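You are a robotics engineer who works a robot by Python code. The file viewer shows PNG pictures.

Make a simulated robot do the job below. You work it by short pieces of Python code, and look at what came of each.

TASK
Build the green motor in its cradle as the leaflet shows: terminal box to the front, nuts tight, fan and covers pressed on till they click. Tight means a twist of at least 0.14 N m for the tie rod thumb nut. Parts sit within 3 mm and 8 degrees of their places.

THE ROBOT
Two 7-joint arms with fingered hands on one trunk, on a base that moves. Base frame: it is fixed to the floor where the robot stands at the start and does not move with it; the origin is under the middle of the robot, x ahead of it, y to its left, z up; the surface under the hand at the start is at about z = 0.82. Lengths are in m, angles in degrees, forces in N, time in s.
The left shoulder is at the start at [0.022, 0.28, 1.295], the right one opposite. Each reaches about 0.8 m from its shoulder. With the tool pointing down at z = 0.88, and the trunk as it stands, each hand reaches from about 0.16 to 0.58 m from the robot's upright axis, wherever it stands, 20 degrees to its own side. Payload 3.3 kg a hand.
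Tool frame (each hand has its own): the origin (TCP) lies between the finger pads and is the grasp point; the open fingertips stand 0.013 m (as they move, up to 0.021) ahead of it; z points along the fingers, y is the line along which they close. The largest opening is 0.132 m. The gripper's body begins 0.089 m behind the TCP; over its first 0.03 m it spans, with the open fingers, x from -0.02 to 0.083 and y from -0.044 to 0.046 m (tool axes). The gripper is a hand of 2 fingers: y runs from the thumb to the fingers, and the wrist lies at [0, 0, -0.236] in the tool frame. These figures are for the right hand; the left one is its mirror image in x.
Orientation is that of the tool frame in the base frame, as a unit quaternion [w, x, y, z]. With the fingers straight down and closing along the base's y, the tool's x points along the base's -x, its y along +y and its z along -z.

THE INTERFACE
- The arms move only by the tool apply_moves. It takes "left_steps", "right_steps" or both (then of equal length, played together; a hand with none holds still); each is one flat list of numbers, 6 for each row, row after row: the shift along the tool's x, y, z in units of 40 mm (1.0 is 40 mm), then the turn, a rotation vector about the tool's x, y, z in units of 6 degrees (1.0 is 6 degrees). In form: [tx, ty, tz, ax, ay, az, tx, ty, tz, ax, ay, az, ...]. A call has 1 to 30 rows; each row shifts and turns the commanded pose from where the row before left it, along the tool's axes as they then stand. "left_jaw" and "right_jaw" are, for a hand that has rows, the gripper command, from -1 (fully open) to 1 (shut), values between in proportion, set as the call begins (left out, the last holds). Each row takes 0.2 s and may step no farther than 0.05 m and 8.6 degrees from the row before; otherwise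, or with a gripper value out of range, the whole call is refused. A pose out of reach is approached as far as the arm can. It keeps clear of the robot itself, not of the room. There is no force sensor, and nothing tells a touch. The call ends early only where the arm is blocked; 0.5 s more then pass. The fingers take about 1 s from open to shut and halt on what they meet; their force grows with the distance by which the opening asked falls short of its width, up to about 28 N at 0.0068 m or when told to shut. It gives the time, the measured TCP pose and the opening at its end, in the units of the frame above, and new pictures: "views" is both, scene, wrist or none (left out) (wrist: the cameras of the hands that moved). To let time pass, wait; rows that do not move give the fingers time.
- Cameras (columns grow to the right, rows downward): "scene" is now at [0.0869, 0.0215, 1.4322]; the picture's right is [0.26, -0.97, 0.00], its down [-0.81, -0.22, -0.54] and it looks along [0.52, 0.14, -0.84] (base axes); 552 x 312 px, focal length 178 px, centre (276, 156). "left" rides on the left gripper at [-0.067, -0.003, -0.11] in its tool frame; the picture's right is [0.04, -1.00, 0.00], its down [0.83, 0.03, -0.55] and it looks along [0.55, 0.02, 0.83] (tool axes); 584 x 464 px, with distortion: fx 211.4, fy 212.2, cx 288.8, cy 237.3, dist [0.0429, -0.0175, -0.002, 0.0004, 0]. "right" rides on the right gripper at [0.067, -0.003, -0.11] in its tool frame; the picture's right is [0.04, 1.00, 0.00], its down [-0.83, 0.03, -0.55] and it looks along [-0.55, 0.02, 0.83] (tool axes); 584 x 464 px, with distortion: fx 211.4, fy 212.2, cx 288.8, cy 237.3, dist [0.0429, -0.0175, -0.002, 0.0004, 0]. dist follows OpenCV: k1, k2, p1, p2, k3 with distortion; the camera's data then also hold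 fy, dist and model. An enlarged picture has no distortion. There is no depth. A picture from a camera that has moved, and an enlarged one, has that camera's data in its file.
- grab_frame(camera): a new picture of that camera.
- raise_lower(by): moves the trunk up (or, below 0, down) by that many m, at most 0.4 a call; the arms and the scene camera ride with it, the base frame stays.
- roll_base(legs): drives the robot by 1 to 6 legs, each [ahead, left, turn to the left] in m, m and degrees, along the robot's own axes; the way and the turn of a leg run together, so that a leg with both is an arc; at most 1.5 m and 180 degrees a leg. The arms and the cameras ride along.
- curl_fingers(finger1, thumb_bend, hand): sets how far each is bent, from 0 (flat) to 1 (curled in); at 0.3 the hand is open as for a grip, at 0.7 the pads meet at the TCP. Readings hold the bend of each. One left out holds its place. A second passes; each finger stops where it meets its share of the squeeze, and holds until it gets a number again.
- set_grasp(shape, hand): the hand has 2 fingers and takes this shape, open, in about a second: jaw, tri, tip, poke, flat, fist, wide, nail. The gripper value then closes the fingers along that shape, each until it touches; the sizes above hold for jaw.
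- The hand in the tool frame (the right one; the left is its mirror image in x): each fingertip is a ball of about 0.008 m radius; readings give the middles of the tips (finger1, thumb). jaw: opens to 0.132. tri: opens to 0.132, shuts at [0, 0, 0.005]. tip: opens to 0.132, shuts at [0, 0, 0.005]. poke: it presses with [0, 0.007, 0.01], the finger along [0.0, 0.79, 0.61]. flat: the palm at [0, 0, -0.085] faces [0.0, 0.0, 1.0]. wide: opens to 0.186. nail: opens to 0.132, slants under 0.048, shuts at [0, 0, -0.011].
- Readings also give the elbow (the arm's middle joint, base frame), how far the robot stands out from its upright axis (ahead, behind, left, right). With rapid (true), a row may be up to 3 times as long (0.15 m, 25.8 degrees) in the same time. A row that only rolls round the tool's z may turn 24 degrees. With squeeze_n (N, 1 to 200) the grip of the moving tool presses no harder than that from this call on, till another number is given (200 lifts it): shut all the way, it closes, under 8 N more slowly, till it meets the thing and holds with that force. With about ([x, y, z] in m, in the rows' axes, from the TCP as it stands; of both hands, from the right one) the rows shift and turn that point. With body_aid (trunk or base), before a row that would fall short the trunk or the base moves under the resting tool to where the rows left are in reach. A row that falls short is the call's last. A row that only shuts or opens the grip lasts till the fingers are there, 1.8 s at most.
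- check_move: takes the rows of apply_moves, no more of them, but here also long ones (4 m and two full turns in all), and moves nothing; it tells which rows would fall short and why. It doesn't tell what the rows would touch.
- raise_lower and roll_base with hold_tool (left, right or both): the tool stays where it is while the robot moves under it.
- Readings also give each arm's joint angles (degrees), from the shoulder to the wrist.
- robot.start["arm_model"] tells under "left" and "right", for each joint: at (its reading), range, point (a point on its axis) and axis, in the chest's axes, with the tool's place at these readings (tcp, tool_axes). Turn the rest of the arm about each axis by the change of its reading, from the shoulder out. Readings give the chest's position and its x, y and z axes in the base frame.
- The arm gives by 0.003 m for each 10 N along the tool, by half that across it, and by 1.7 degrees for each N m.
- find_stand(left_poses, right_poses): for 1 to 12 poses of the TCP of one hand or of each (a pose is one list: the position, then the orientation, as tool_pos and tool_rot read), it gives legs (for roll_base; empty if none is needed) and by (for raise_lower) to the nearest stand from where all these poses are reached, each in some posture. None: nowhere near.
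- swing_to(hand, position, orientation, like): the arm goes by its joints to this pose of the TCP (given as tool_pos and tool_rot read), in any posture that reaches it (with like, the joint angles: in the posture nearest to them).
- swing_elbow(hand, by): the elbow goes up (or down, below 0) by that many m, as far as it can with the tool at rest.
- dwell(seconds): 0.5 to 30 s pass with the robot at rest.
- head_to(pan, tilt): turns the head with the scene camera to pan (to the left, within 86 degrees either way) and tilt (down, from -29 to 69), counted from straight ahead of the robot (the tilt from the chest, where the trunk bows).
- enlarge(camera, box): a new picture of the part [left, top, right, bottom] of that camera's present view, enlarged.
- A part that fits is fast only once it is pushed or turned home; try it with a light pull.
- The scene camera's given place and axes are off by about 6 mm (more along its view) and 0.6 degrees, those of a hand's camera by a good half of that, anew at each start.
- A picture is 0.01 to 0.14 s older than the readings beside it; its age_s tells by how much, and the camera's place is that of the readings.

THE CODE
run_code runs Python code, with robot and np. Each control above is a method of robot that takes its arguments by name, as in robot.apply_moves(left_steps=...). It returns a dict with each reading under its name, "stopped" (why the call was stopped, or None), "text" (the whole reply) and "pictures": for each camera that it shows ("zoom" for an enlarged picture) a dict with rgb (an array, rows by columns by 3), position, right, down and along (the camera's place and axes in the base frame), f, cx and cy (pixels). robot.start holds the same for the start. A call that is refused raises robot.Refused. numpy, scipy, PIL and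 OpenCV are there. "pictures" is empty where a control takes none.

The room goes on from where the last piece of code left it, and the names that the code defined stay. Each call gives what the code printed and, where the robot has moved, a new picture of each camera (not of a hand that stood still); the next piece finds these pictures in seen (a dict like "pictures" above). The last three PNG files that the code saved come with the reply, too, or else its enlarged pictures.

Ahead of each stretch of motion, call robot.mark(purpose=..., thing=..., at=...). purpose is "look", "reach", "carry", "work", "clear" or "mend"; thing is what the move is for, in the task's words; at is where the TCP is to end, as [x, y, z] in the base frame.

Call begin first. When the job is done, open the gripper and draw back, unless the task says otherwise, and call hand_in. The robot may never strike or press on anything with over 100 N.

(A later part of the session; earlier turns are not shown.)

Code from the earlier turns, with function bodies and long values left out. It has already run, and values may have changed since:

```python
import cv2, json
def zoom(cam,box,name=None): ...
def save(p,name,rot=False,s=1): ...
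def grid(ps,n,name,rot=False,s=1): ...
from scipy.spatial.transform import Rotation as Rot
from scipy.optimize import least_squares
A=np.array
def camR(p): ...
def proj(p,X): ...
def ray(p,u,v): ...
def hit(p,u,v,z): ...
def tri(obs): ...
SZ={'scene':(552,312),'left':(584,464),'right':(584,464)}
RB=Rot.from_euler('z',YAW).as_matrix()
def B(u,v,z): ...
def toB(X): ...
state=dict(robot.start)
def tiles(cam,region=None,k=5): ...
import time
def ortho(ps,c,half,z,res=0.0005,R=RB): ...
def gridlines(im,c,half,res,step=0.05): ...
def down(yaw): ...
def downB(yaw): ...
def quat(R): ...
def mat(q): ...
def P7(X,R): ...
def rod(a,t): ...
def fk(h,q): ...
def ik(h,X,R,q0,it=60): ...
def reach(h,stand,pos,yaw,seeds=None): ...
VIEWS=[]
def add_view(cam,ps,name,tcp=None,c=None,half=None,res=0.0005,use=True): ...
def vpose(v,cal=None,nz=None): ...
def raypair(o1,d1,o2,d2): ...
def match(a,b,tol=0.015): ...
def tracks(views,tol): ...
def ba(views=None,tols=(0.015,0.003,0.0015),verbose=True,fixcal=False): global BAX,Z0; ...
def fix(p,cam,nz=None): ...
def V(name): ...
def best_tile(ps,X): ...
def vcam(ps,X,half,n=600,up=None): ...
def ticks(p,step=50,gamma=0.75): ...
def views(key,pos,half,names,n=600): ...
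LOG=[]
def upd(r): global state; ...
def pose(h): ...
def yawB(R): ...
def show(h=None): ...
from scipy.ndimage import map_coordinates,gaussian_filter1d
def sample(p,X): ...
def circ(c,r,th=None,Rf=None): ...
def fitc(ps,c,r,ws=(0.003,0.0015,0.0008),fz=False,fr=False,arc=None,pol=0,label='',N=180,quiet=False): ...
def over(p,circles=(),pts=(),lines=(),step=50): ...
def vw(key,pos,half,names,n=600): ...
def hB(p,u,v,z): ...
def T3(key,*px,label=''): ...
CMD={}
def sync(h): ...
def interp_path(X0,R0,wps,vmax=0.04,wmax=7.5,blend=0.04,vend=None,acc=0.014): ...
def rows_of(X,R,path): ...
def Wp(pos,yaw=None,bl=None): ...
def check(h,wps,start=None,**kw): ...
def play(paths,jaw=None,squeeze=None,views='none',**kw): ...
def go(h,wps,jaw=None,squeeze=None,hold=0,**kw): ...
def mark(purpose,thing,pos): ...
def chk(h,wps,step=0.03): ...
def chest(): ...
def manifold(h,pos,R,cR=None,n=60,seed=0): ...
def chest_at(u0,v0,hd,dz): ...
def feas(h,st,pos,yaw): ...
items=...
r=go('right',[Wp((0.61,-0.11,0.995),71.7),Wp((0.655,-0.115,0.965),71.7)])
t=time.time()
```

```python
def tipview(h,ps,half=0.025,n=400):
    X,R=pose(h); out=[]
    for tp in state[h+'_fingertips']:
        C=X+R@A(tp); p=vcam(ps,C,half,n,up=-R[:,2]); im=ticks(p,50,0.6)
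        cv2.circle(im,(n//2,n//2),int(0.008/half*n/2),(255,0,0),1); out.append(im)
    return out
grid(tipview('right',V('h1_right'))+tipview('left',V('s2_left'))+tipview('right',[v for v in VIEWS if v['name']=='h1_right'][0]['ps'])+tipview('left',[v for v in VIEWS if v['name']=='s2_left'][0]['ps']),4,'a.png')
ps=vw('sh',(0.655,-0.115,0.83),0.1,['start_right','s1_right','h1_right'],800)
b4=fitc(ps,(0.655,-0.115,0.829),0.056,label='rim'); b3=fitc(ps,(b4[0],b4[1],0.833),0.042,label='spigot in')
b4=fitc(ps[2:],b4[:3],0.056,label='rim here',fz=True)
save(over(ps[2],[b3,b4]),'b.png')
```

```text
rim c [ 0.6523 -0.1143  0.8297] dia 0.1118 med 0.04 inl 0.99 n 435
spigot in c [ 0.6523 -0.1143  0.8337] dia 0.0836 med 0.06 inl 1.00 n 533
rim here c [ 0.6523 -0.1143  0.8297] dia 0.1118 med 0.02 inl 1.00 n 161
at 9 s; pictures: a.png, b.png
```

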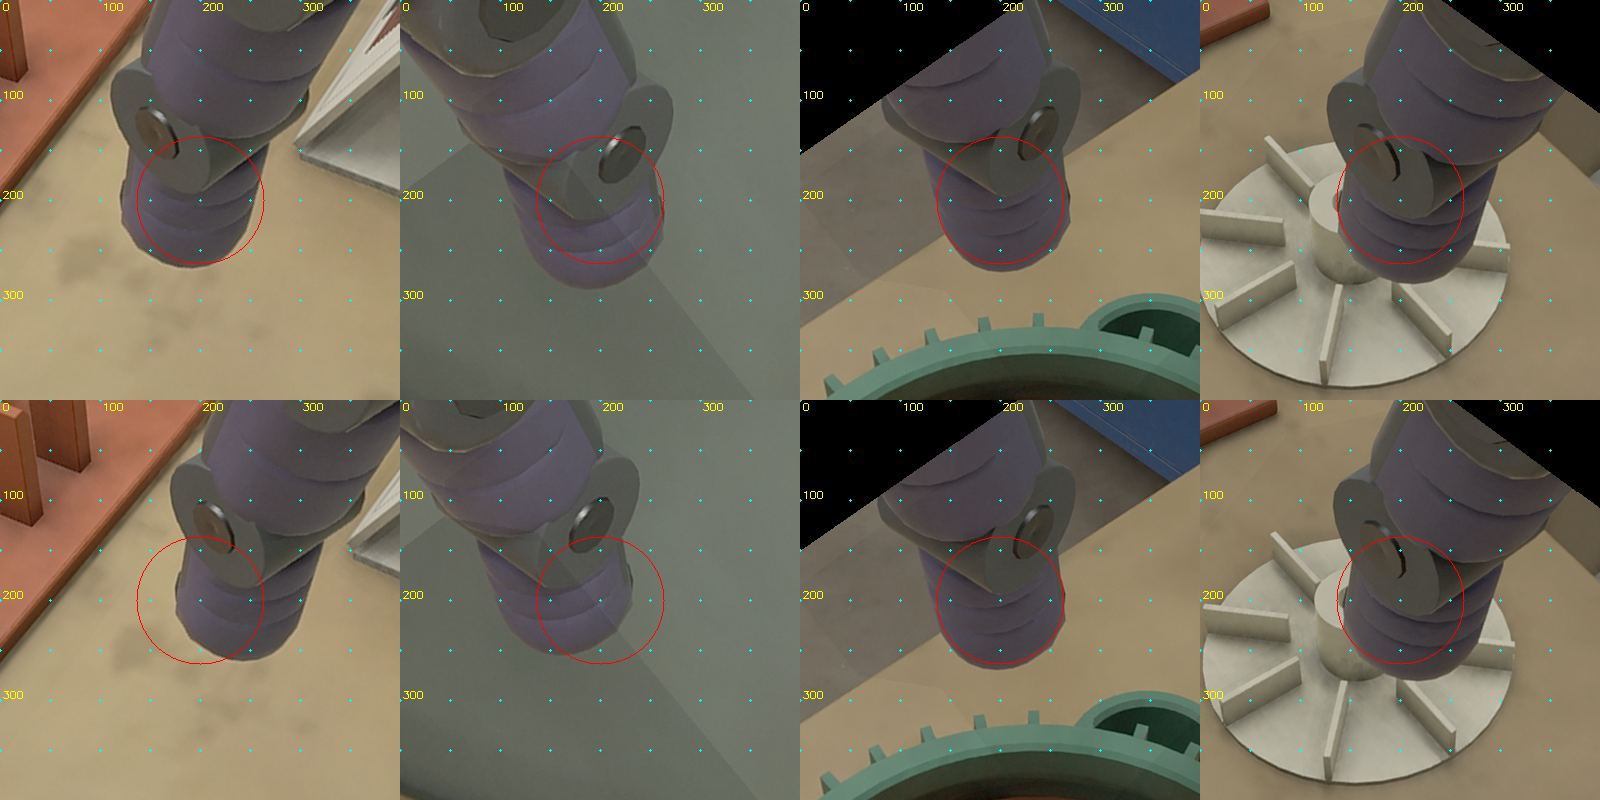

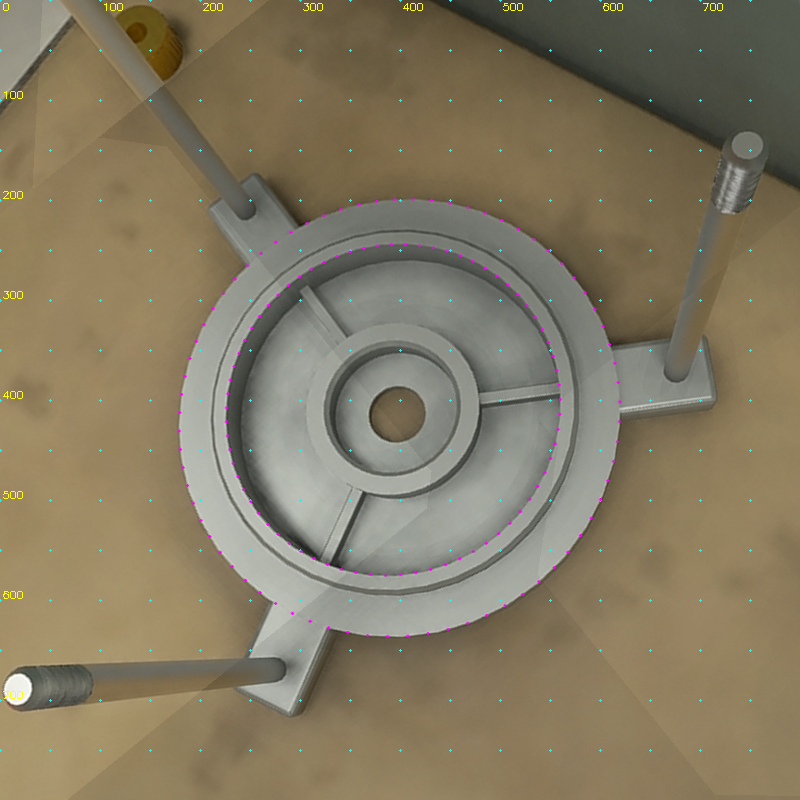

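```python
def jawv(gap): return float(np.clip(1-gap/0.066,-1,1))
sync('right')
mark('reach','lower end shield with tie rods',(0.6523,-0.1143,0.835))
r=go('right',[Wp((0.6523,-0.1143,0.93),71.7),Wp((0.6523,-0.1143,0.841),71.7)],jaw=jawv(0.123),vend=0.004,vmax=0.03)
add_view('right',tiles('right',[60,0,540,330],2.5),'h2_right',res=0.0003)
```

```text
right err mm [-1.85 -0.1   0.7 ] deg [ 0.  0. -0.]
right B [ 0.6505 -0.1144  0.8417] yaw 71.70 lean [0. 0.] gap 0.1225 q [ 105.    4. -128.   52.  -67.   32.  -12.] tips [-0.0005  0.0689  0.0045  0.     -0.07    0.0054] t 10.4
at 10 s; pictures: scene, right, 243_zoom.png, 244_zoom.png, 245_zoom.png
```

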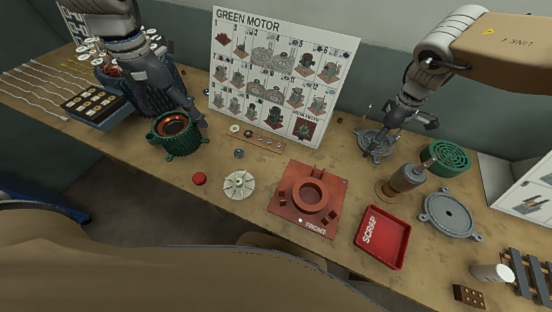

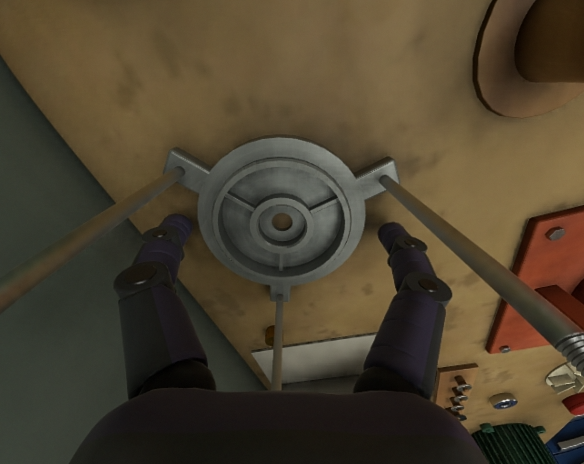

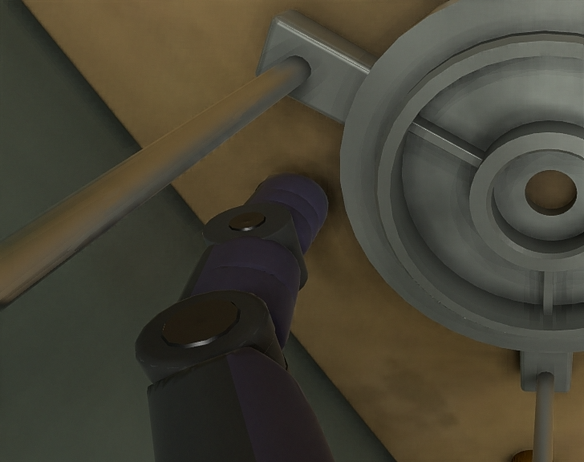

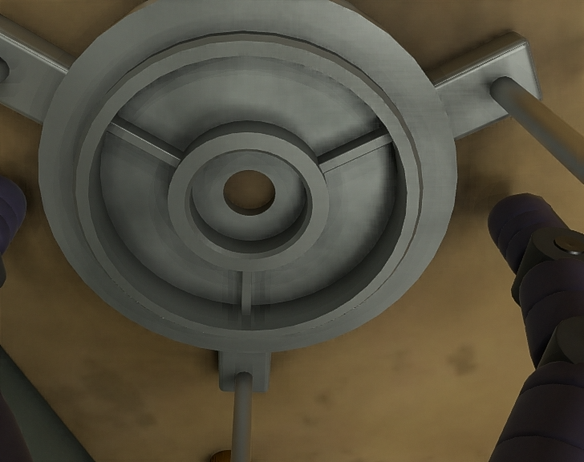

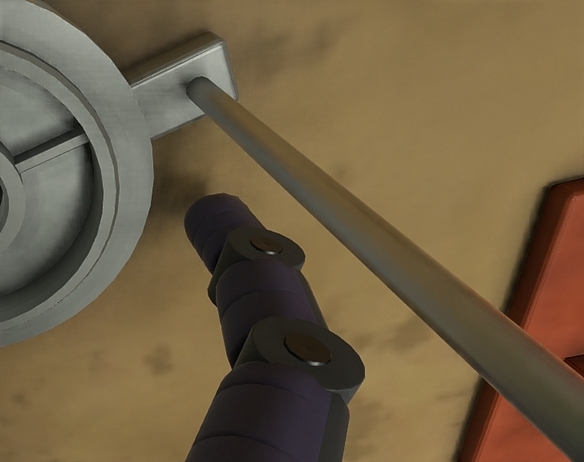

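```python
def dummy(): save(np.zeros((8,8,3),np.uint8),'z.png')
ba(tols=(0.004,0.0015))
ps=vw('sh',(0.6523,-0.1143,0.83),0.085,['s1_right','h1_right','h2_right'],800)
b4=fitc(ps,(0.6523,-0.1143,0.8297),0.056,label='rim'); b3=fitc(ps,(b4[0],b4[1],0.8337),0.042,label='spigot in')
b6=fitc(ps,(b4[0],b4[1],0.8217),0.0074,label='hole'); b1=fitc(ps,(b4[0],b4[1],0.8285),0.0165,label='boss chamfer',ws=(0.001,0.0005));b2=fitc(ps,(b4[0],b4[1],0.8285),0.0215,label='boss out',ws=(0.0015,0.0008))
b7=fitc(ps[1:],(b4[0],b4[1],0.8217),0.0155,label='pocket floor',ws=(0.001,0.0005),arc=(0,140),fz=True)
save(over(ps[2],[b1,b2,b3,b4,b6]),'b.png')
```

```text
tracks 3613 plane 162 med res mm 0.08220259247430754 Z0 0.8175 +- 0.0024
scene [ 2.07 -0.72 -1.58 -0.19  0.15 -0.83] +- [1.02 1.52 2.11 0.1  0.1  0.12]
left [ 1.06 -1.   -0.12  0.   -0.19 -0.02] +- [0.76 1.43 2.01 0.1  0.1  0.11]
right [ 2.97 -3.92 -5.44  0.37 -0.11  0.21] +- [0.8  1.42 2.02 0.08 0.08 0.11]
   start_scene 1428 [-0.02 -0.04 -0.03 -0.01 -0.01  0.01]
   start_right 1636 [ 0.05  0.09 -0.49  0.01 -0.    0.02]
   start_left 372 [-0.05 -0.2   0.04 -0.   -0.   -0.03]
   s1_scene 1912 [ 0.02  0.03  0.04 -0.01  0.01  0.01]
   s1_right 1836 [0.51 0.14 0.5  0.02 0.02 0.02]
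   s1_left 206 [-0.03 -0.22 -0.63 -0.   -0.03 -0.01]
   s2_right 1938 [-0.64 -0.11 -0.18 -0.06 -0.   -0.02]
   s2_left 194 [-0.    0.4   0.58  0.01  0.04  0.03]
   h1_right 80 [ 0.09 -0.3   0.05 -0.01  0.02 -0.03]
   h2_right 34 [ 0.09  0.21  0.13  0.03 -0.   -0.01]
rim c [ 0.6523 -0.1147  0.8295] dia 0.1118 med 0.06 inl 0.89 n 428
spigot in c [ 0.6523 -0.1147  0.8335] dia 0.0836 med 0.07 inl 0.96 n 512
hole c [ 0.6523 -0.1147  0.8214] dia 0.0148 med 0.08 inl 1.00 n 507
boss chamfer c [ 0.6521 -0.1149  0.8279] dia 0.0332 med 0.15 inl 0.70 n 514
boss out c [ 0.6522 -0.1146  0.8295] dia 0.0440 med 0.06 inl 0.95 n 376
pocket floor c [ 0.6523 -0.1148  0.8217] dia 0.0327 med 0.06 inl 0.75 n 360
at 10 s; pictures: b.png
```

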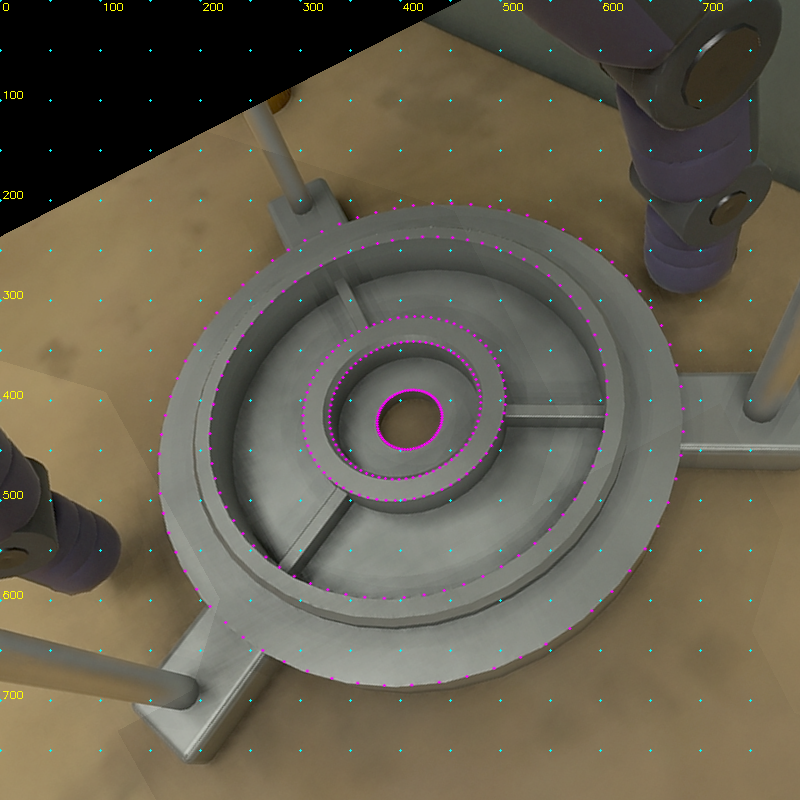

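```python
add_view('scene',tiles('scene',[200,70,480,250],6),'h2_scene',c=(0.51,0.0),half=(0.25,0.4))
ba(tols=(0.004,0.0015),verbose=False)
grid(tipview('right',V('h2_right'),0.02,500)+tipview('right',V('h2_scene'),0.02,500),2,'a.png')
```

```text
at 10 s; pictures: a.png
```

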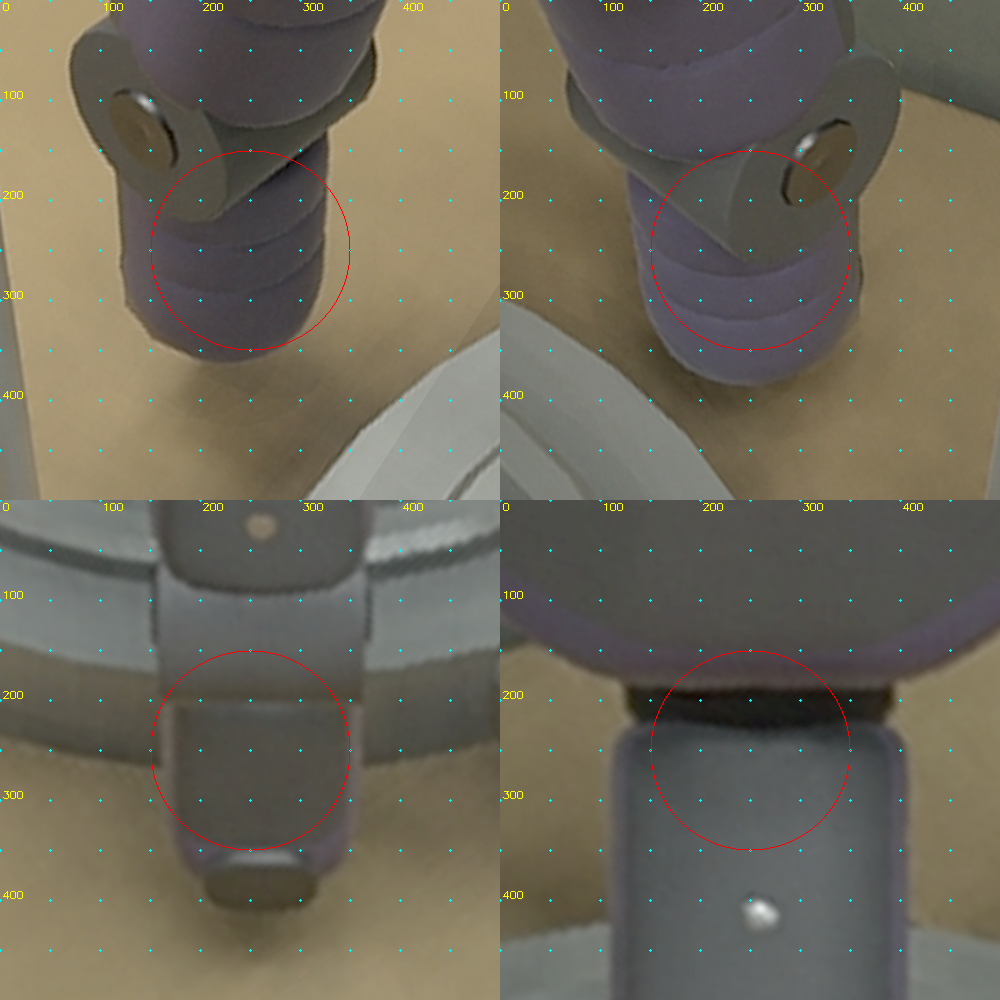

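```python
CMD['right']=(B(0.6508,-0.1143,0.8413),CMD['right'][1])
r=go('right',[Wp((0.6523,-0.1147,0.8305),71.7)],vmax=0.004,vend=0.002,hold=1)
print(r['text'])
dummy()
```

```text
right err mm [-0.31 -0.94  1.8 ] deg [ 0.  0. -0.]
right B [ 0.652  -0.1156  0.8323] yaw 71.70 lean [0. 0.] gap 0.1226 q [ 104.    4. -128.   51.  -66.   32.  -12.] tips [ 0.0005  0.0694  0.0054  0.     -0.07    0.0054] t 11.4
t: 11.4
left_tool_pos: [0.2736, 0.4647, 0.9737]
left_tool_rot: [-0.001, -0.21, 0.978, -0.002]
left_finger_gap: 0.1317
left_shape: jaw
left_bend: [0.3, 0.3]
left_fingertips: [[0.0002, 0.0743, 0.0047], [0.0007, -0.0755, 0.0051]]
left_joint angles: [-21.2, 146.3, 26.4, 123.6, -49.8, 34.1, -108.0]
left_elbow: [0.0672, 0.4816, 1.3621]
right_tool_pos: [0.6598, 0.0559, 0.8323]
right_tool_rot: [0.0, -0.686, 0.728, 0.0]
right_finger_gap: 0.1226
right_shape: jaw
right_bend: [0.33, 0.33]
right_fingertips: [[0.0005, 0.0694, 0.0054], [0.0, -0.07, 0.0054]]
right_joint angles: [103.9, 3.6, -128.2, 51.3, -66.1, 31.7, -11.8]
right_elbow: [0.5101, -0.0946, 1.1825]
right joints allow a turn about the tool's z of: [200.0, -170.0]
trunk travel left (down, up): [-0.426, 0.335]
robot x, y, heading: [0.105, 0.0296, 24.1]
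stands out: [0.594, 0.308, 0.504, 0.352]
chest position: [0.1173, 0.0351, 1.143]
chest axes: [[0.9117, 0.4082, -0.046], [-0.4087, 0.9127, -0.0009], [0.0416, 0.0197, 0.9989]]
head pan, tilt: [14.9, 57.0]
at 11 s; pictures: scene, right, z.png
```

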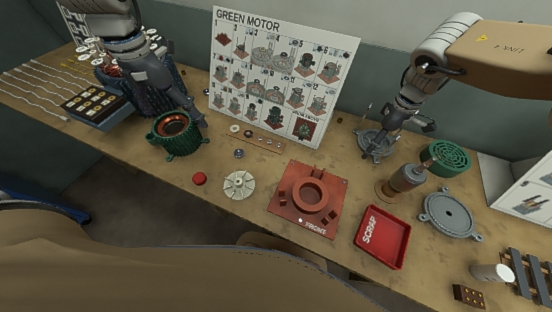

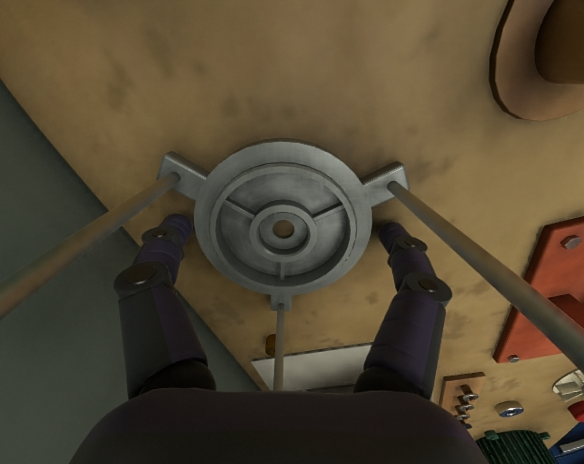

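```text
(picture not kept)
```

```python
def cur(cam):
    return robot.grab_frame(camera=cam)['pictures'][cam]
def look(cam,pos,half,n=700,up=None):
    """calibrated close view of a bench-frame point, from the camera as it stands"""
    X=B(*pos); p0=cur(cam); p=fix(p0,cam); W_,H_=SZ[cam]
    al=X-p['position']; al/=np.linalg.norm(al); e1=np.cross(al,[0.3,0.1,1]); e1/=np.linalg.norm(e1); e2=np.cross(al,e1)
    th=np.linspace(0,2*np.pi,24); uv=proj(p,X+1.15*half*(np.cos(th)[:,None]*e1+np.sin(th)[:,None]*e2))
    l,t=np.maximum(uv.min(0),0); r_,b=np.minimum(uv.max(0),[W_,H_])
    box=[int(l),int(t),int(np.ceil(r_)),int(np.ceil(b))]
    k=min(W_/(box[2]-box[0]),H_/(box[3]-box[1]))
    ps=[zoom(cam,box)] if k>2.6 or half>0.07 and cam!='scene' else tiles(cam,box,min(6,max(k*1.7,2.5)))
    return vcam([fix(q,cam) for q in ps],X,half,n,up)
p=look('right',(0.6523,-0.1147,0.83),0.075)
b4=fitc([p],(0.6523,-0.1147,0.8295),0.0559,label='rim',fr=True); b3=fitc([p],(0.6523,-0.1147,0.8335),0.0418,label='spigot',fr=True)
save(over(p,[b4,b3]),'a.png')
```

```text
rim c [ 0.6533 -0.1147  0.8304] dia 0.1118 med 0.03 inl 1.00 n 116
spigot c [ 0.6533 -0.1148  0.8345] dia 0.0836 med 0.02 inl 1.00 n 155
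at 11 s; pictures: a.png
```

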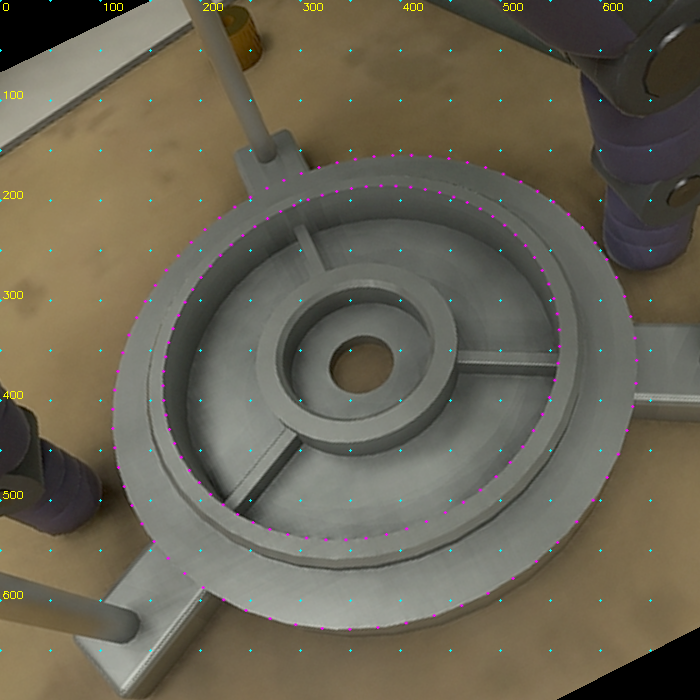

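```python
r=go('right',[],jaw=1,squeeze=24,hold=1)
p=look('right',(0.6523,-0.1147,0.83),0.075)
b4=fitc([p],(0.6523,-0.1147,0.8295),0.0559,label='rim',fr=True); b3=fitc([p],(0.6523,-0.1147,0.8335),0.0418,label='spigot',fr=True)
save(over(p,[b4,b3]),'a.png')
```

```text
right err mm [-0.31 -0.94  2.1 ] deg [ 0.  0. -0.]
right B [ 0.652  -0.1156  0.8326] yaw 71.70 lean [0. 0.] gap 0.1118 q [ 104.    4. -128.   51.  -66.   32.  -12.] tips [ 0.0003  0.0635  0.0046  0.0001 -0.0645  0.004 ] t 12.1
rim c [ 0.6533 -0.1148  0.8303] dia 0.1118 med 0.03 inl 1.00 n 118
spigot c [ 0.6533 -0.1149  0.8344] dia 0.0836 med 0.02 inl 1.00 n 147
at 12 s; pictures: scene, right, a.png
```

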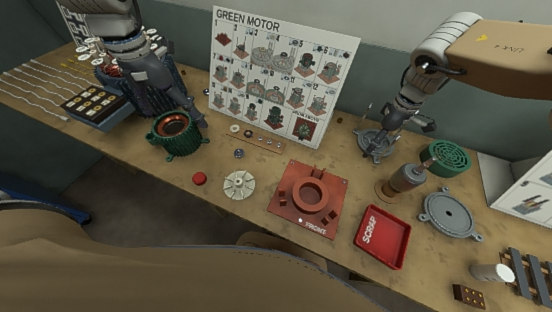

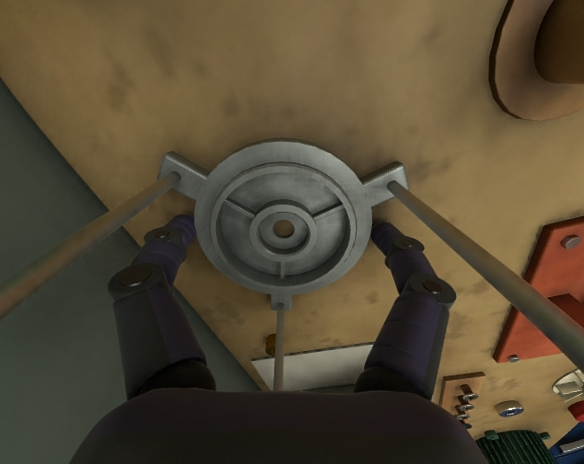

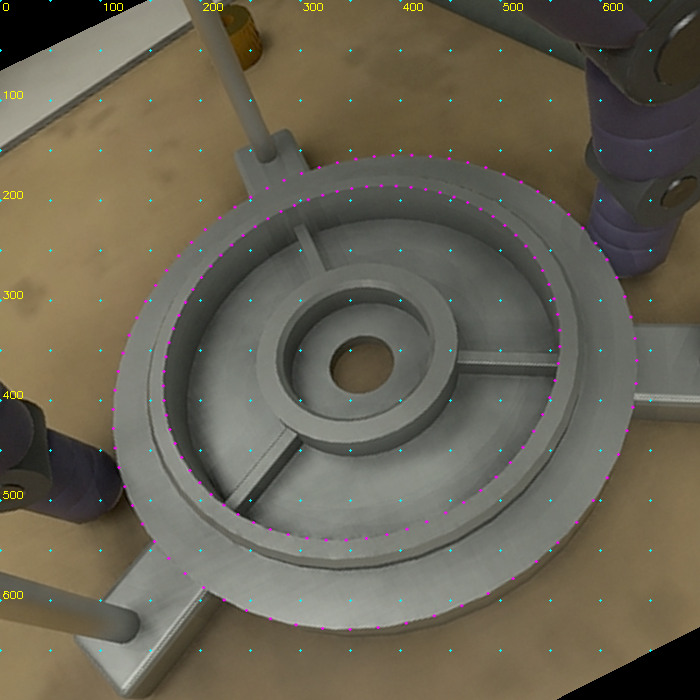

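```python
mark('carry','lower end shield with tie rods',(0.388,0.019,0.895))
r=go('right',[Wp((0.6523,-0.1147,0.875),71.7)],vmax=0.015,acc=0.006)
def fit3(ps,c,r,ws=(0.002,0.001,0.0006),label='',arc=None,N=180,dz=None):
    """circle(s) with free tilt, radius fixed. r: list of (radius, dz) on one axis. returns centre, axis"""
    x=np.r_[c,0,0].astype(float)
    def frame(x):
        return Rot.from_rotvec([-x[4],x[3],0]).as_matrix()
    for w in ws:
        O=[];D=[];RR=[];DZ=[]
        for p in ps:
            for rr,dz,*ar in r:
                F=frame(x); th=np.radians(np.linspace(*(ar[0] if ar else (0,358)),N)); s=np.linspace(-w*1.3,w*1.3,53); ds=s[1]-s[0]
                e=np.stack([np.cos(th),np.sin(th),0*th],1)@F.T; c0=x[:3]+dz*F[:,2]
                P=(c0+(rr+s)[None,:,None]*e[:,None,:])@RB.T
                col,ok=sample(p,P); pix=np.linalg.norm(B(*x[:3])-p['position'])/p['f']
                g=gaussian_filter1d(np.sqrt(gaussian_filter1d(col,1.0,axis=0))*10,max(0.8*pix/ds,1),axis=1,order=1,mode='nearest'); m=np.linalg.norm(g,axis=2)
                i=np.clip((m*np.exp(-0.5*(s/w)**2)).argmax(1),1,51); a=np.arange(N)
                for _ in range(4): i=np.clip(i+(m[a,np.minimum(i+1,52)]>m[a,i])-(m[a,i-1]>m[a,i])*1,1,51)
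                y0,y1,y2=m[a,i-1],m[a,i],m[a,i+1]; good=ok.all(1)&(y1>=y0)&(y1>=y2)&(y1>0.25*np.percentile(y1,75))
                si=s[i]+ds*np.clip(0.5*(y0-y2)/(y0-2*y1+y2-1e-9),-1,1); E=c0+(rr+si)[:,None]*e; o=toB(p['position']); n=good.sum()
                O.append(np.tile(o,(n,1))); D.append(E[good]-o); RR+=[rr]*n; DZ+=[dz]*n
        O=np.concatenate(O);D=np.concatenate(D);RR=A(RR);DZ=A(DZ)
        def res(x):
            F=frame(x); o=(O-x[:3])@F; d=D@F; Q=o+d*((DZ-o[:,2])/d[:,2])[:,None]; return (np.hypot(Q[:,0],Q[:,1])-RR)*1e3
        s_=least_squares(res,x,loss='cauchy',f_scale=w*1e3/5,x_scale=[.001]*3+[.02]*2); x=s_.x
    print(label,'c',x[:3],'lean deg (u,v)',np.round(np.degrees(x[3:]),2),'med %.2f inl %.2f n %d'%(np.median(abs(s_.fun)),np.mean(abs(s_.fun)<0.3),len(O)))
    return x
X=toB(pose('right')[0]); p=look('right',X,0.075)
SH=[(0.0559,0),(0.0418,0.004),(0.022,0),(0.0074,-0.008)]
x=fit3([p],X+[0.0013,0.0008,-0.0023],SH); print(x[:3]-X)
save(over(p,[np.r_[x[:3],0.0559]]),'a.png')
```

```text
right err mm [ 0.71 -0.59  2.2 ] deg [ 0.  0. -0.]
right B [ 0.653  -0.1153  0.8772] yaw 71.70 lean [0. 0.] gap 0.0408 q [ 109.    4. -128.   52.  -70.   36.  -13.] tips [-0.0001  0.0175  0.0053  0.0002 -0.0399  0.0057] t 13.6
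 c [ 0.6547 -0.1145  0.8745] lean deg (u,v) [1.32 1.84] med 0.27 inl 0.56 n 515
[ 0.0017  0.0008 -0.0027]
at 14 s; pictures: scene, right, a.png
```

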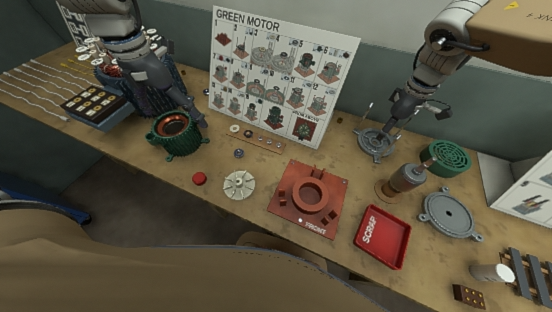

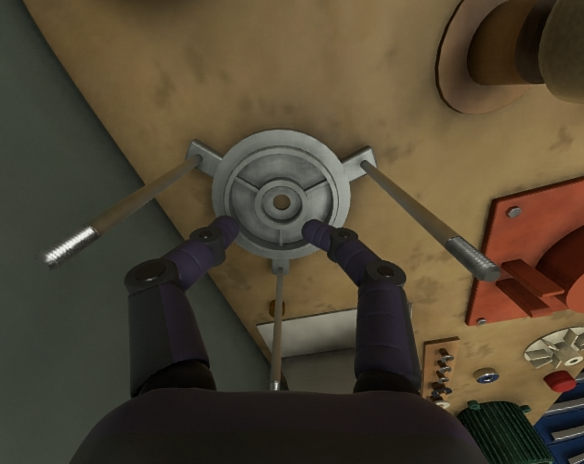

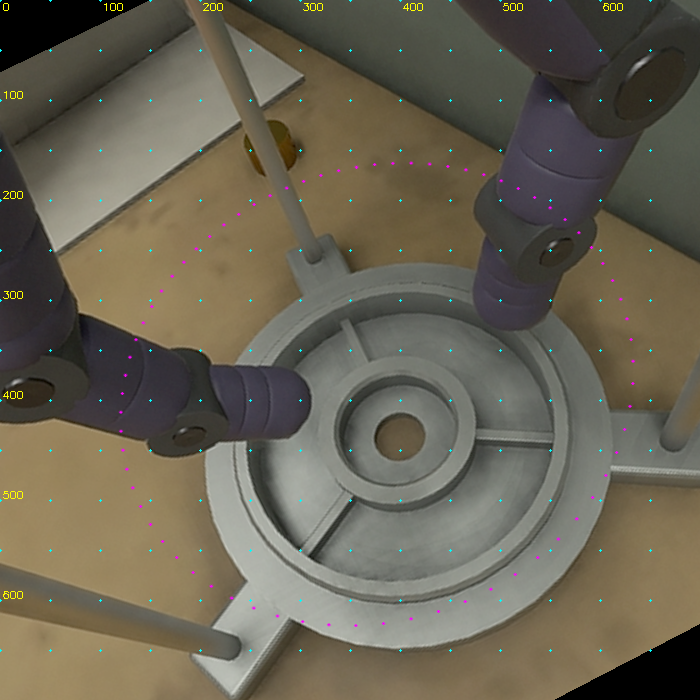

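```python
p=look('right',(0.6523,-0.1147,0.83),0.09)
x=fit3([p],(0.6523,-0.1147,0.8295),SH,ws=(0.004,0.002,0.001,0.0006))
q=look('scene',(0.6523,-0.1147,0.87),0.08)
x2=fit3([q],(0.6523,-0.1147,0.8295),SH,ws=(0.004,0.002,0.001,0.0006))
r=robot.check_move(right_steps=[0,0,0,0,0,0]); print(r['text'])
grid([over(p,[np.r_[x[:3],0.0559]]),over(q,[np.r_[x[:3],0.0559]])],2,'a.png')
for l in LOG[-4:]: print(l['t'],l['right_bend'],l['right_finger_gap'],l['right_tool_pos'])
```

```text
c [ 0.656  -0.1152  0.8312] lean deg (u,v) [-0.1  -0.07] med 0.02 inl 1.00 n 522
 c [ 0.6549 -0.1162  0.8295] lean deg (u,v) [0.02 0.02] med 0.05 inl 0.99 n 595
every row is in reach
right fingertips at the last pose, as now bent (base frame): [[0.655, 0.057, 0.872], [0.676, 0.055, 0.872]]
10.4 [0.33, 0.33] 0.1225 [0.658, 0.0567, 0.8417]
11.4 [0.33, 0.33] 0.1226 [0.6598, 0.0559, 0.8323]
12.1 [0.36, 0.35] 0.1118 [0.6598, 0.0559, 0.8326]
13.6 [0.64, 0.52] 0.0408 [0.6607, 0.0565, 0.8772]
at 15 s; pictures: scene, right, a.png
```

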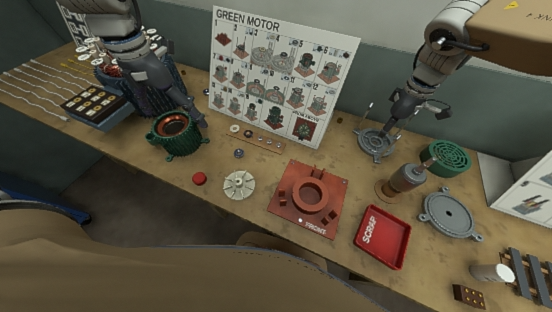

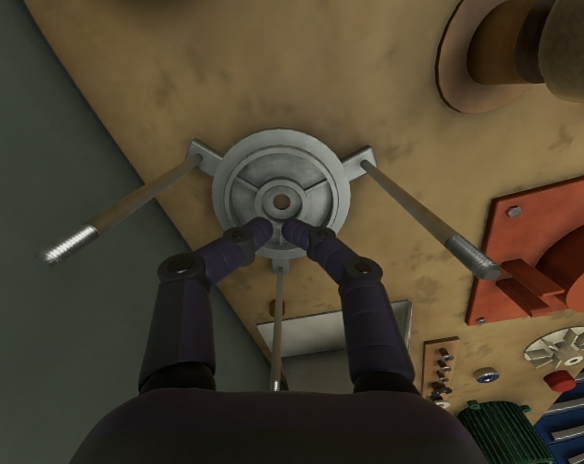

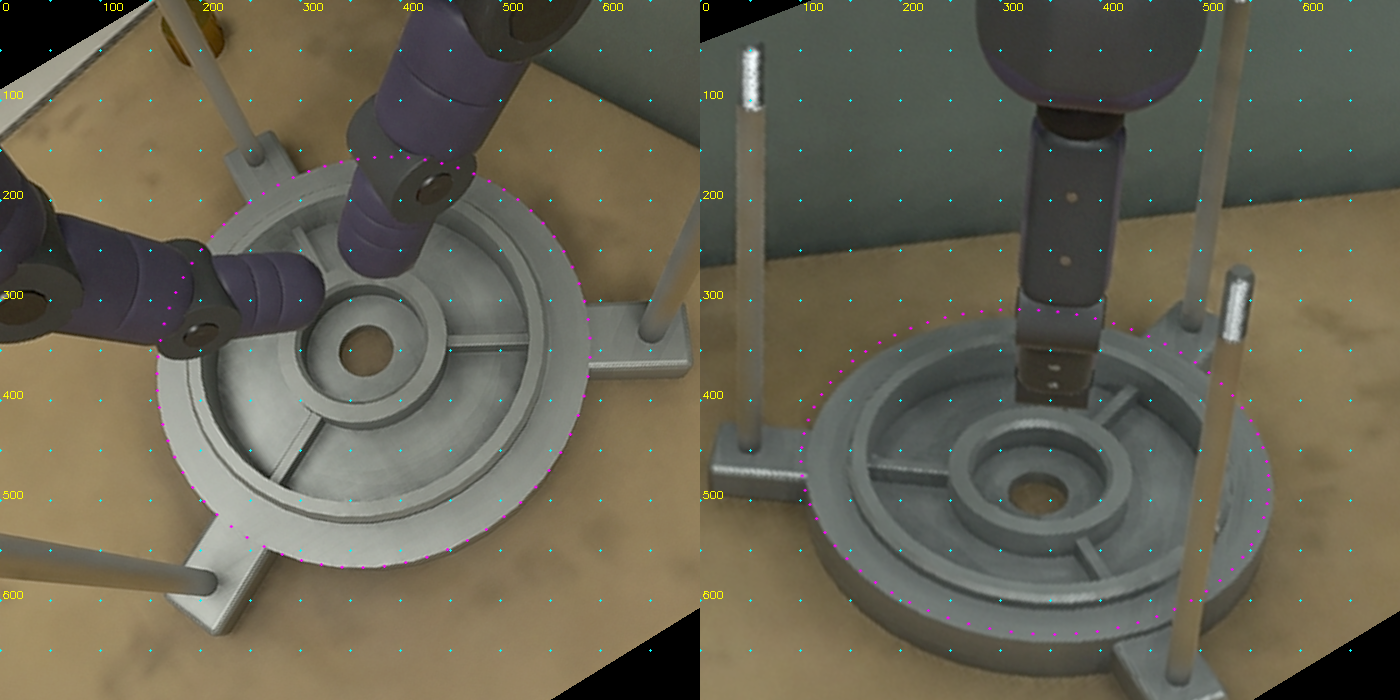

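```python
mark('mend','lower end shield with tie rods',(0.655,-0.116,0.828))
r=go('right',[Wp((0.655,-0.116,0.862),71.7)],jaw=jawv(0.124),vmax=0.004,hold=2)
r=go('right',[Wp((0.655,-0.116,0.8265),71.7)],vmax=0.012,acc=0.005,vend=0.002)
p=look('right',(0.655,-0.116,0.83),0.075)
x=fit3([p],(0.655,-0.116,0.8295),SH,ws=(0.003,0.002,0.001,0.0006))
q=look('scene',(0.62,-0.11,0.83),0.05)
grid([over(p,[np.r_[x[:3],0.0559]]),over(q)],2,'a.png')
```

```text
right err mm [-1.79 -0.48  1.  ] deg [ 0.05  0.16 -0.  ]
right B [ 0.6532 -0.1165  0.863 ] yaw 71.70 lean [-0.16  0.05] gap 0.1242 q [ 108.    3. -128.   51.  -69.   35.  -13.] tips [-0.0001  0.0702  0.0051 -0.0002 -0.0706  0.0046] t 16.6
right err mm [-1.95  0.08  5.5 ] deg [ 0.05  0.16 -0.  ]
right B [ 0.6531 -0.1159  0.832 ] yaw 71.70 lean [-0.16  0.05] gap 0.1243 q [ 103.    3. -129.   49.  -66.   33.  -13.] tips [-0.0004  0.0708  0.0053 -0.0002 -0.0706  0.0046] t 17.8
 c [ 0.6551 -0.116   0.8295] lean deg (u,v) [-0.03  0.16] med 0.03 inl 1.00 n 542
at 18 s; pictures: scene, right, a.png
```

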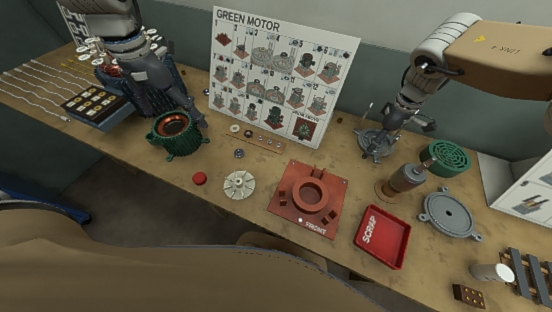

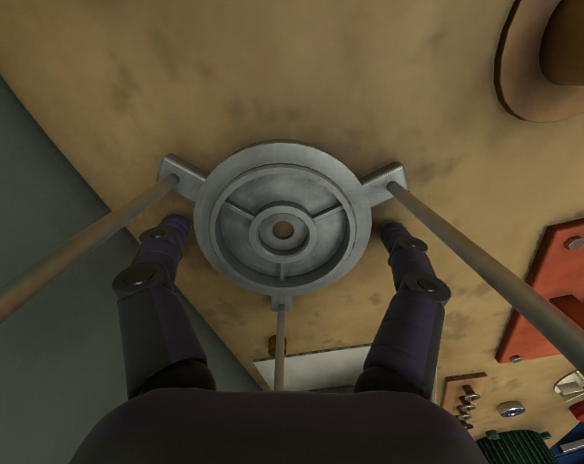

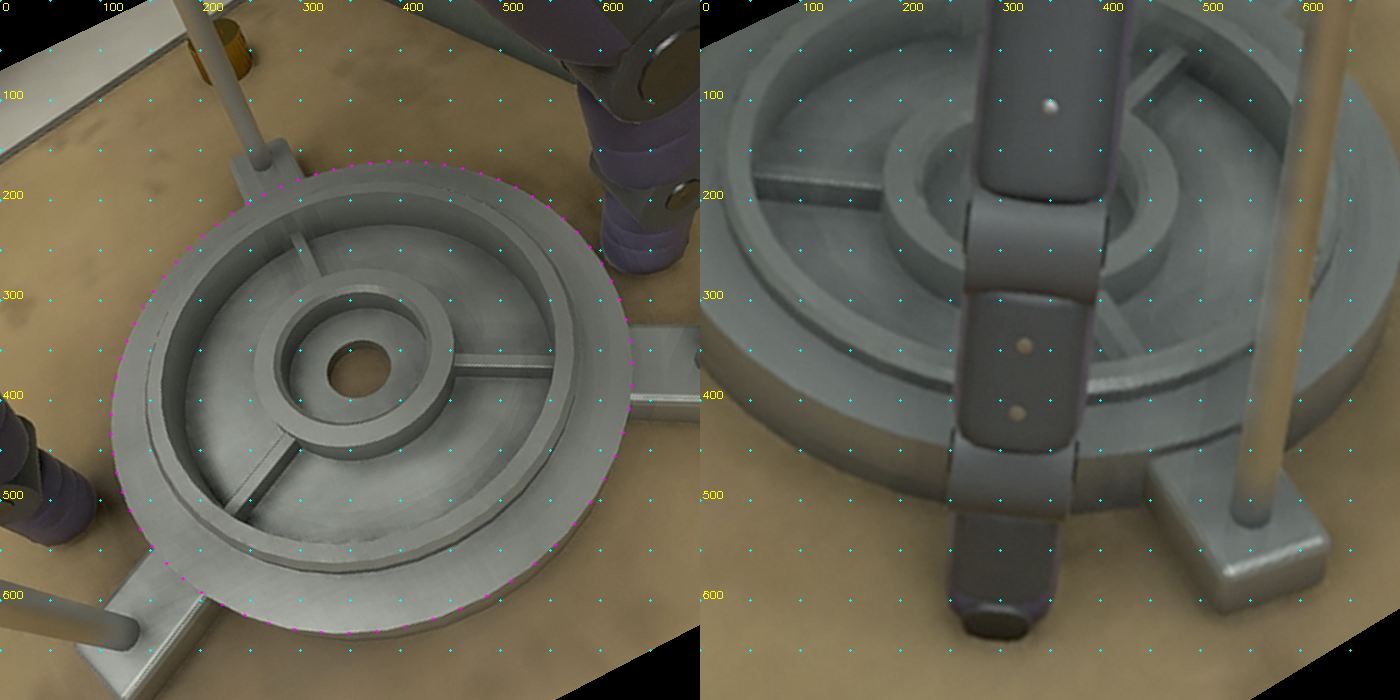

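```python
CMD['right']=(B(0.6532,-0.1163,0.8272),CMD['right'][1])
r=go('right',[Wp((0.6551,-0.116,0.8324),71.7)],vmax=0.003)
r=go('right',[],jaw=1,squeeze=200,hold=5)
print(r['text'])
p=look('right',(0.655,-0.116,0.83),0.075)
x=fit3([p],(0.655,-0.116,0.8295),SH,ws=(0.003,0.002,0.001,0.0006))
q=look('scene',(0.62,-0.11,0.83),0.05)
grid([over(p,[np.r_[x[:3],0.0559]]),over(q)],2,'a.png')
```

```text
right err mm [ 0.14 -1.02  0.3 ] deg [ 0.  0. -0.]
right B [ 0.6552 -0.117   0.8327] yaw 71.70 lean [0. 0.] gap 0.1232 q [ 104.    3. -129.   48.  -66.   33.  -13.] tips [ 0.0001  0.0699  0.0055  0.0001 -0.0702  0.0055] t 18.7
right err mm [ 0.68 -0.54  0.8 ] deg [ 0.05  0.16 -0.16]
right B [ 0.6558 -0.1165  0.8332] yaw 71.54 lean [-0.16  0.05] gap 0.1024 q [ 104.    3. -129.   48.  -66.   34.  -13.] tips [-0.0001  0.0592  0.005  -0.0004 -0.06    0.0045] t 20.2
t: 20.2
left_tool_pos: [0.273, 0.4645, 0.9746]
left_tool_rot: [-0.001, -0.21, 0.978, -0.002]
left_finger_gap: 0.1317
left_shape: jaw
left_bend: [0.3, 0.3]
left_fingertips: [[0.0002, 0.0743, 0.0047], [0.0007, -0.0755, 0.0051]]
left_joint angles: [-21.3, 146.3, 26.4, 123.5, -49.8, 34.1, -108.1]
left_elbow: [0.0672, 0.4816, 1.3621]
right_tool_pos: [0.6637, 0.056, 0.8332]
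right_tool_rot: [-0.001, -0.685, 0.729, 0.001]
right_finger_gap: 0.1024
right_shape: jaw
right_bend: [0.39, 0.39]
right_fingertips: [[-0.0001, 0.0592, 0.005], [-0.0004, -0.06, 0.0045]]
right_joint angles: [103.5, 2.6, -129.3, 48.3, -66.4, 33.5, -13.3]
right_elbow: [0.5098, -0.087, 1.1802]
right joints allow a turn about the tool's z of: [200.0, -170.0]
trunk travel left (down, up): [-0.426, 0.335]
robot x, y, heading: [0.105, 0.0296, 24.1]
stands out: [0.594, 0.308, 0.504, 0.347]
chest position: [0.1157, 0.0349, 1.1417]
chest axes: [[0.9117, 0.4082, -0.046], [-0.4087, 0.9127, -0.001], [0.0416, 0.0197, 0.9989]]
head pan, tilt: [14.9, 57.0]
 c [ 0.655  -0.116   0.8301] lean deg (u,v) [-0.1   0.05] med 0.03 inl 1.00 n 535
at 20 s; pictures: scene, right, a.png
```

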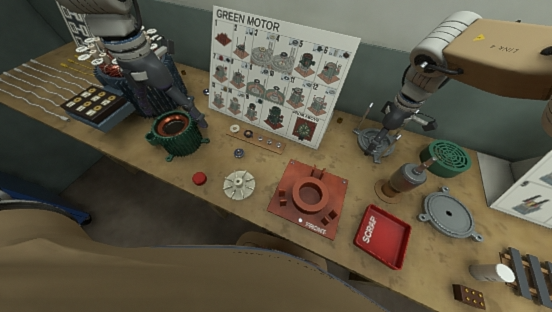

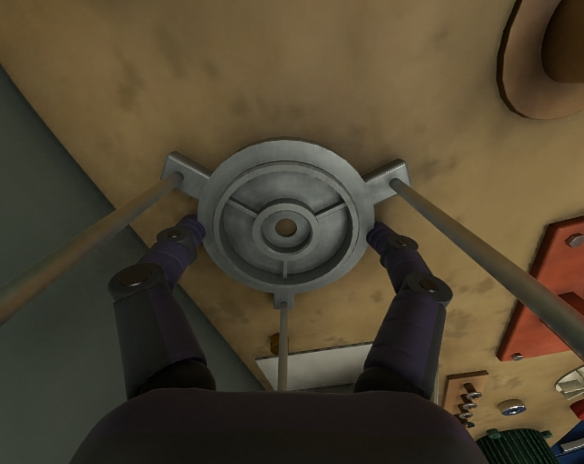

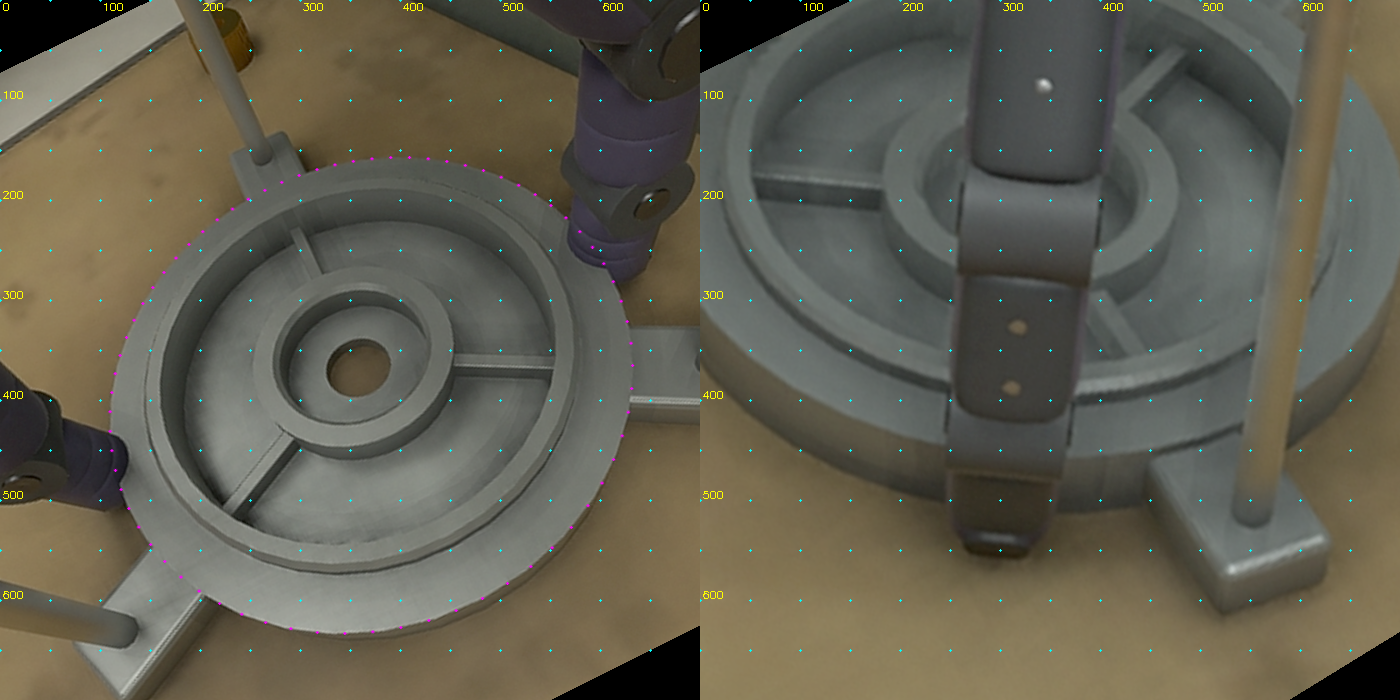

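```python
mark('carry','lower end shield with tie rods',(0.388,0.019,0.895))
r=go('right',[Wp((0.6551,-0.116,0.8424),71.7)],vmax=0.004,acc=0.002)
X=toB(pose('right')[0]); p=look('right',X,0.075)
x=fit3([p],X+[-0.0008,0.0005,-0.0031],SH,ws=(0.003,0.002,0.001,0.0006)); print(x[:3]-X)
save(over(p,[np.r_[x[:3],0.0559]]),'a.png')
```

```text
right err mm [ 0.85 -0.69  1.1 ] deg [ 0.  0. -0.]
right B [ 0.656  -0.1167  0.8435] yaw 71.70 lean [0. 0.] gap 0.1009 q [ 105.    3. -129.   49.  -67.   34.  -14.] tips [-0.0001  0.0592  0.005  -0.0004 -0.06    0.0045] t 21.3
 c [ 0.6558 -0.1152  0.8383] lean deg (u,v) [0.09 0.49] med 0.03 inl 1.00 n 549
[-0.0002  0.0015 -0.0052]
at 21 s; pictures: scene, right, a.png
```

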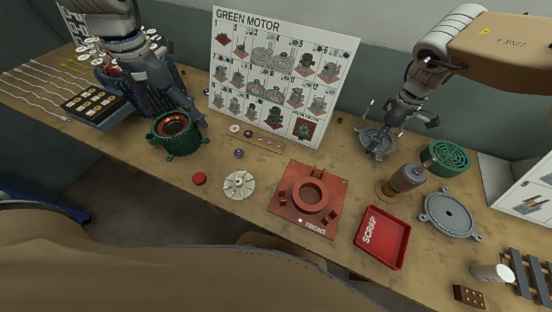

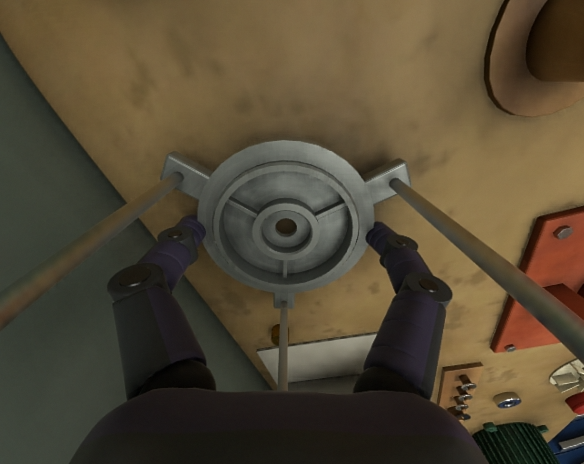

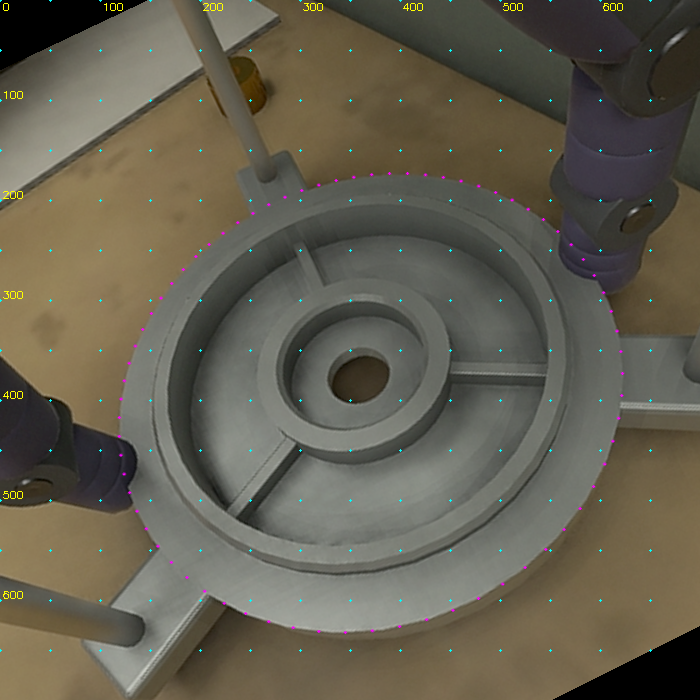

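```python
r=go('right',[Wp((0.653,-0.115,0.851),71.7)],vmax=0.003,acc=0.002,hold=2)
def inhand_sh():
    X=toB(pose('right')[0]); p=look('right',X,0.075)
    x=fit3([p],X+[-0.0002,0.0012,-0.0052],SH,ws=(0.003,0.002,0.001,0.0006)); print('rel',x[:3]-X); return p,x
p,x=inhand_sh()
q=look('scene',(0.62,-0.11,0.845),0.05)
grid([over(p,[np.r_[x[:3],0.0559]]),over(q)],2,'a.png')
```

```text
right err mm [ 1.69 -0.22  0.9 ] deg [ 0.  0. -0.]
right B [ 0.6547 -0.1152  0.8519] yaw 71.70 lean [0. 0.] gap 0.1009 q [ 106.    3. -128.   51.  -68.   34.  -13.] tips [-0.0001  0.0592  0.005  -0.0004 -0.06    0.0045] t 22.6
 c [ 0.6529 -0.1147  0.8492] lean deg (u,v) [0.09 0.32] med 0.03 inl 0.99 n 514
rel [-0.0018  0.0006 -0.0027]
at 23 s; pictures: scene, right, a.png
```

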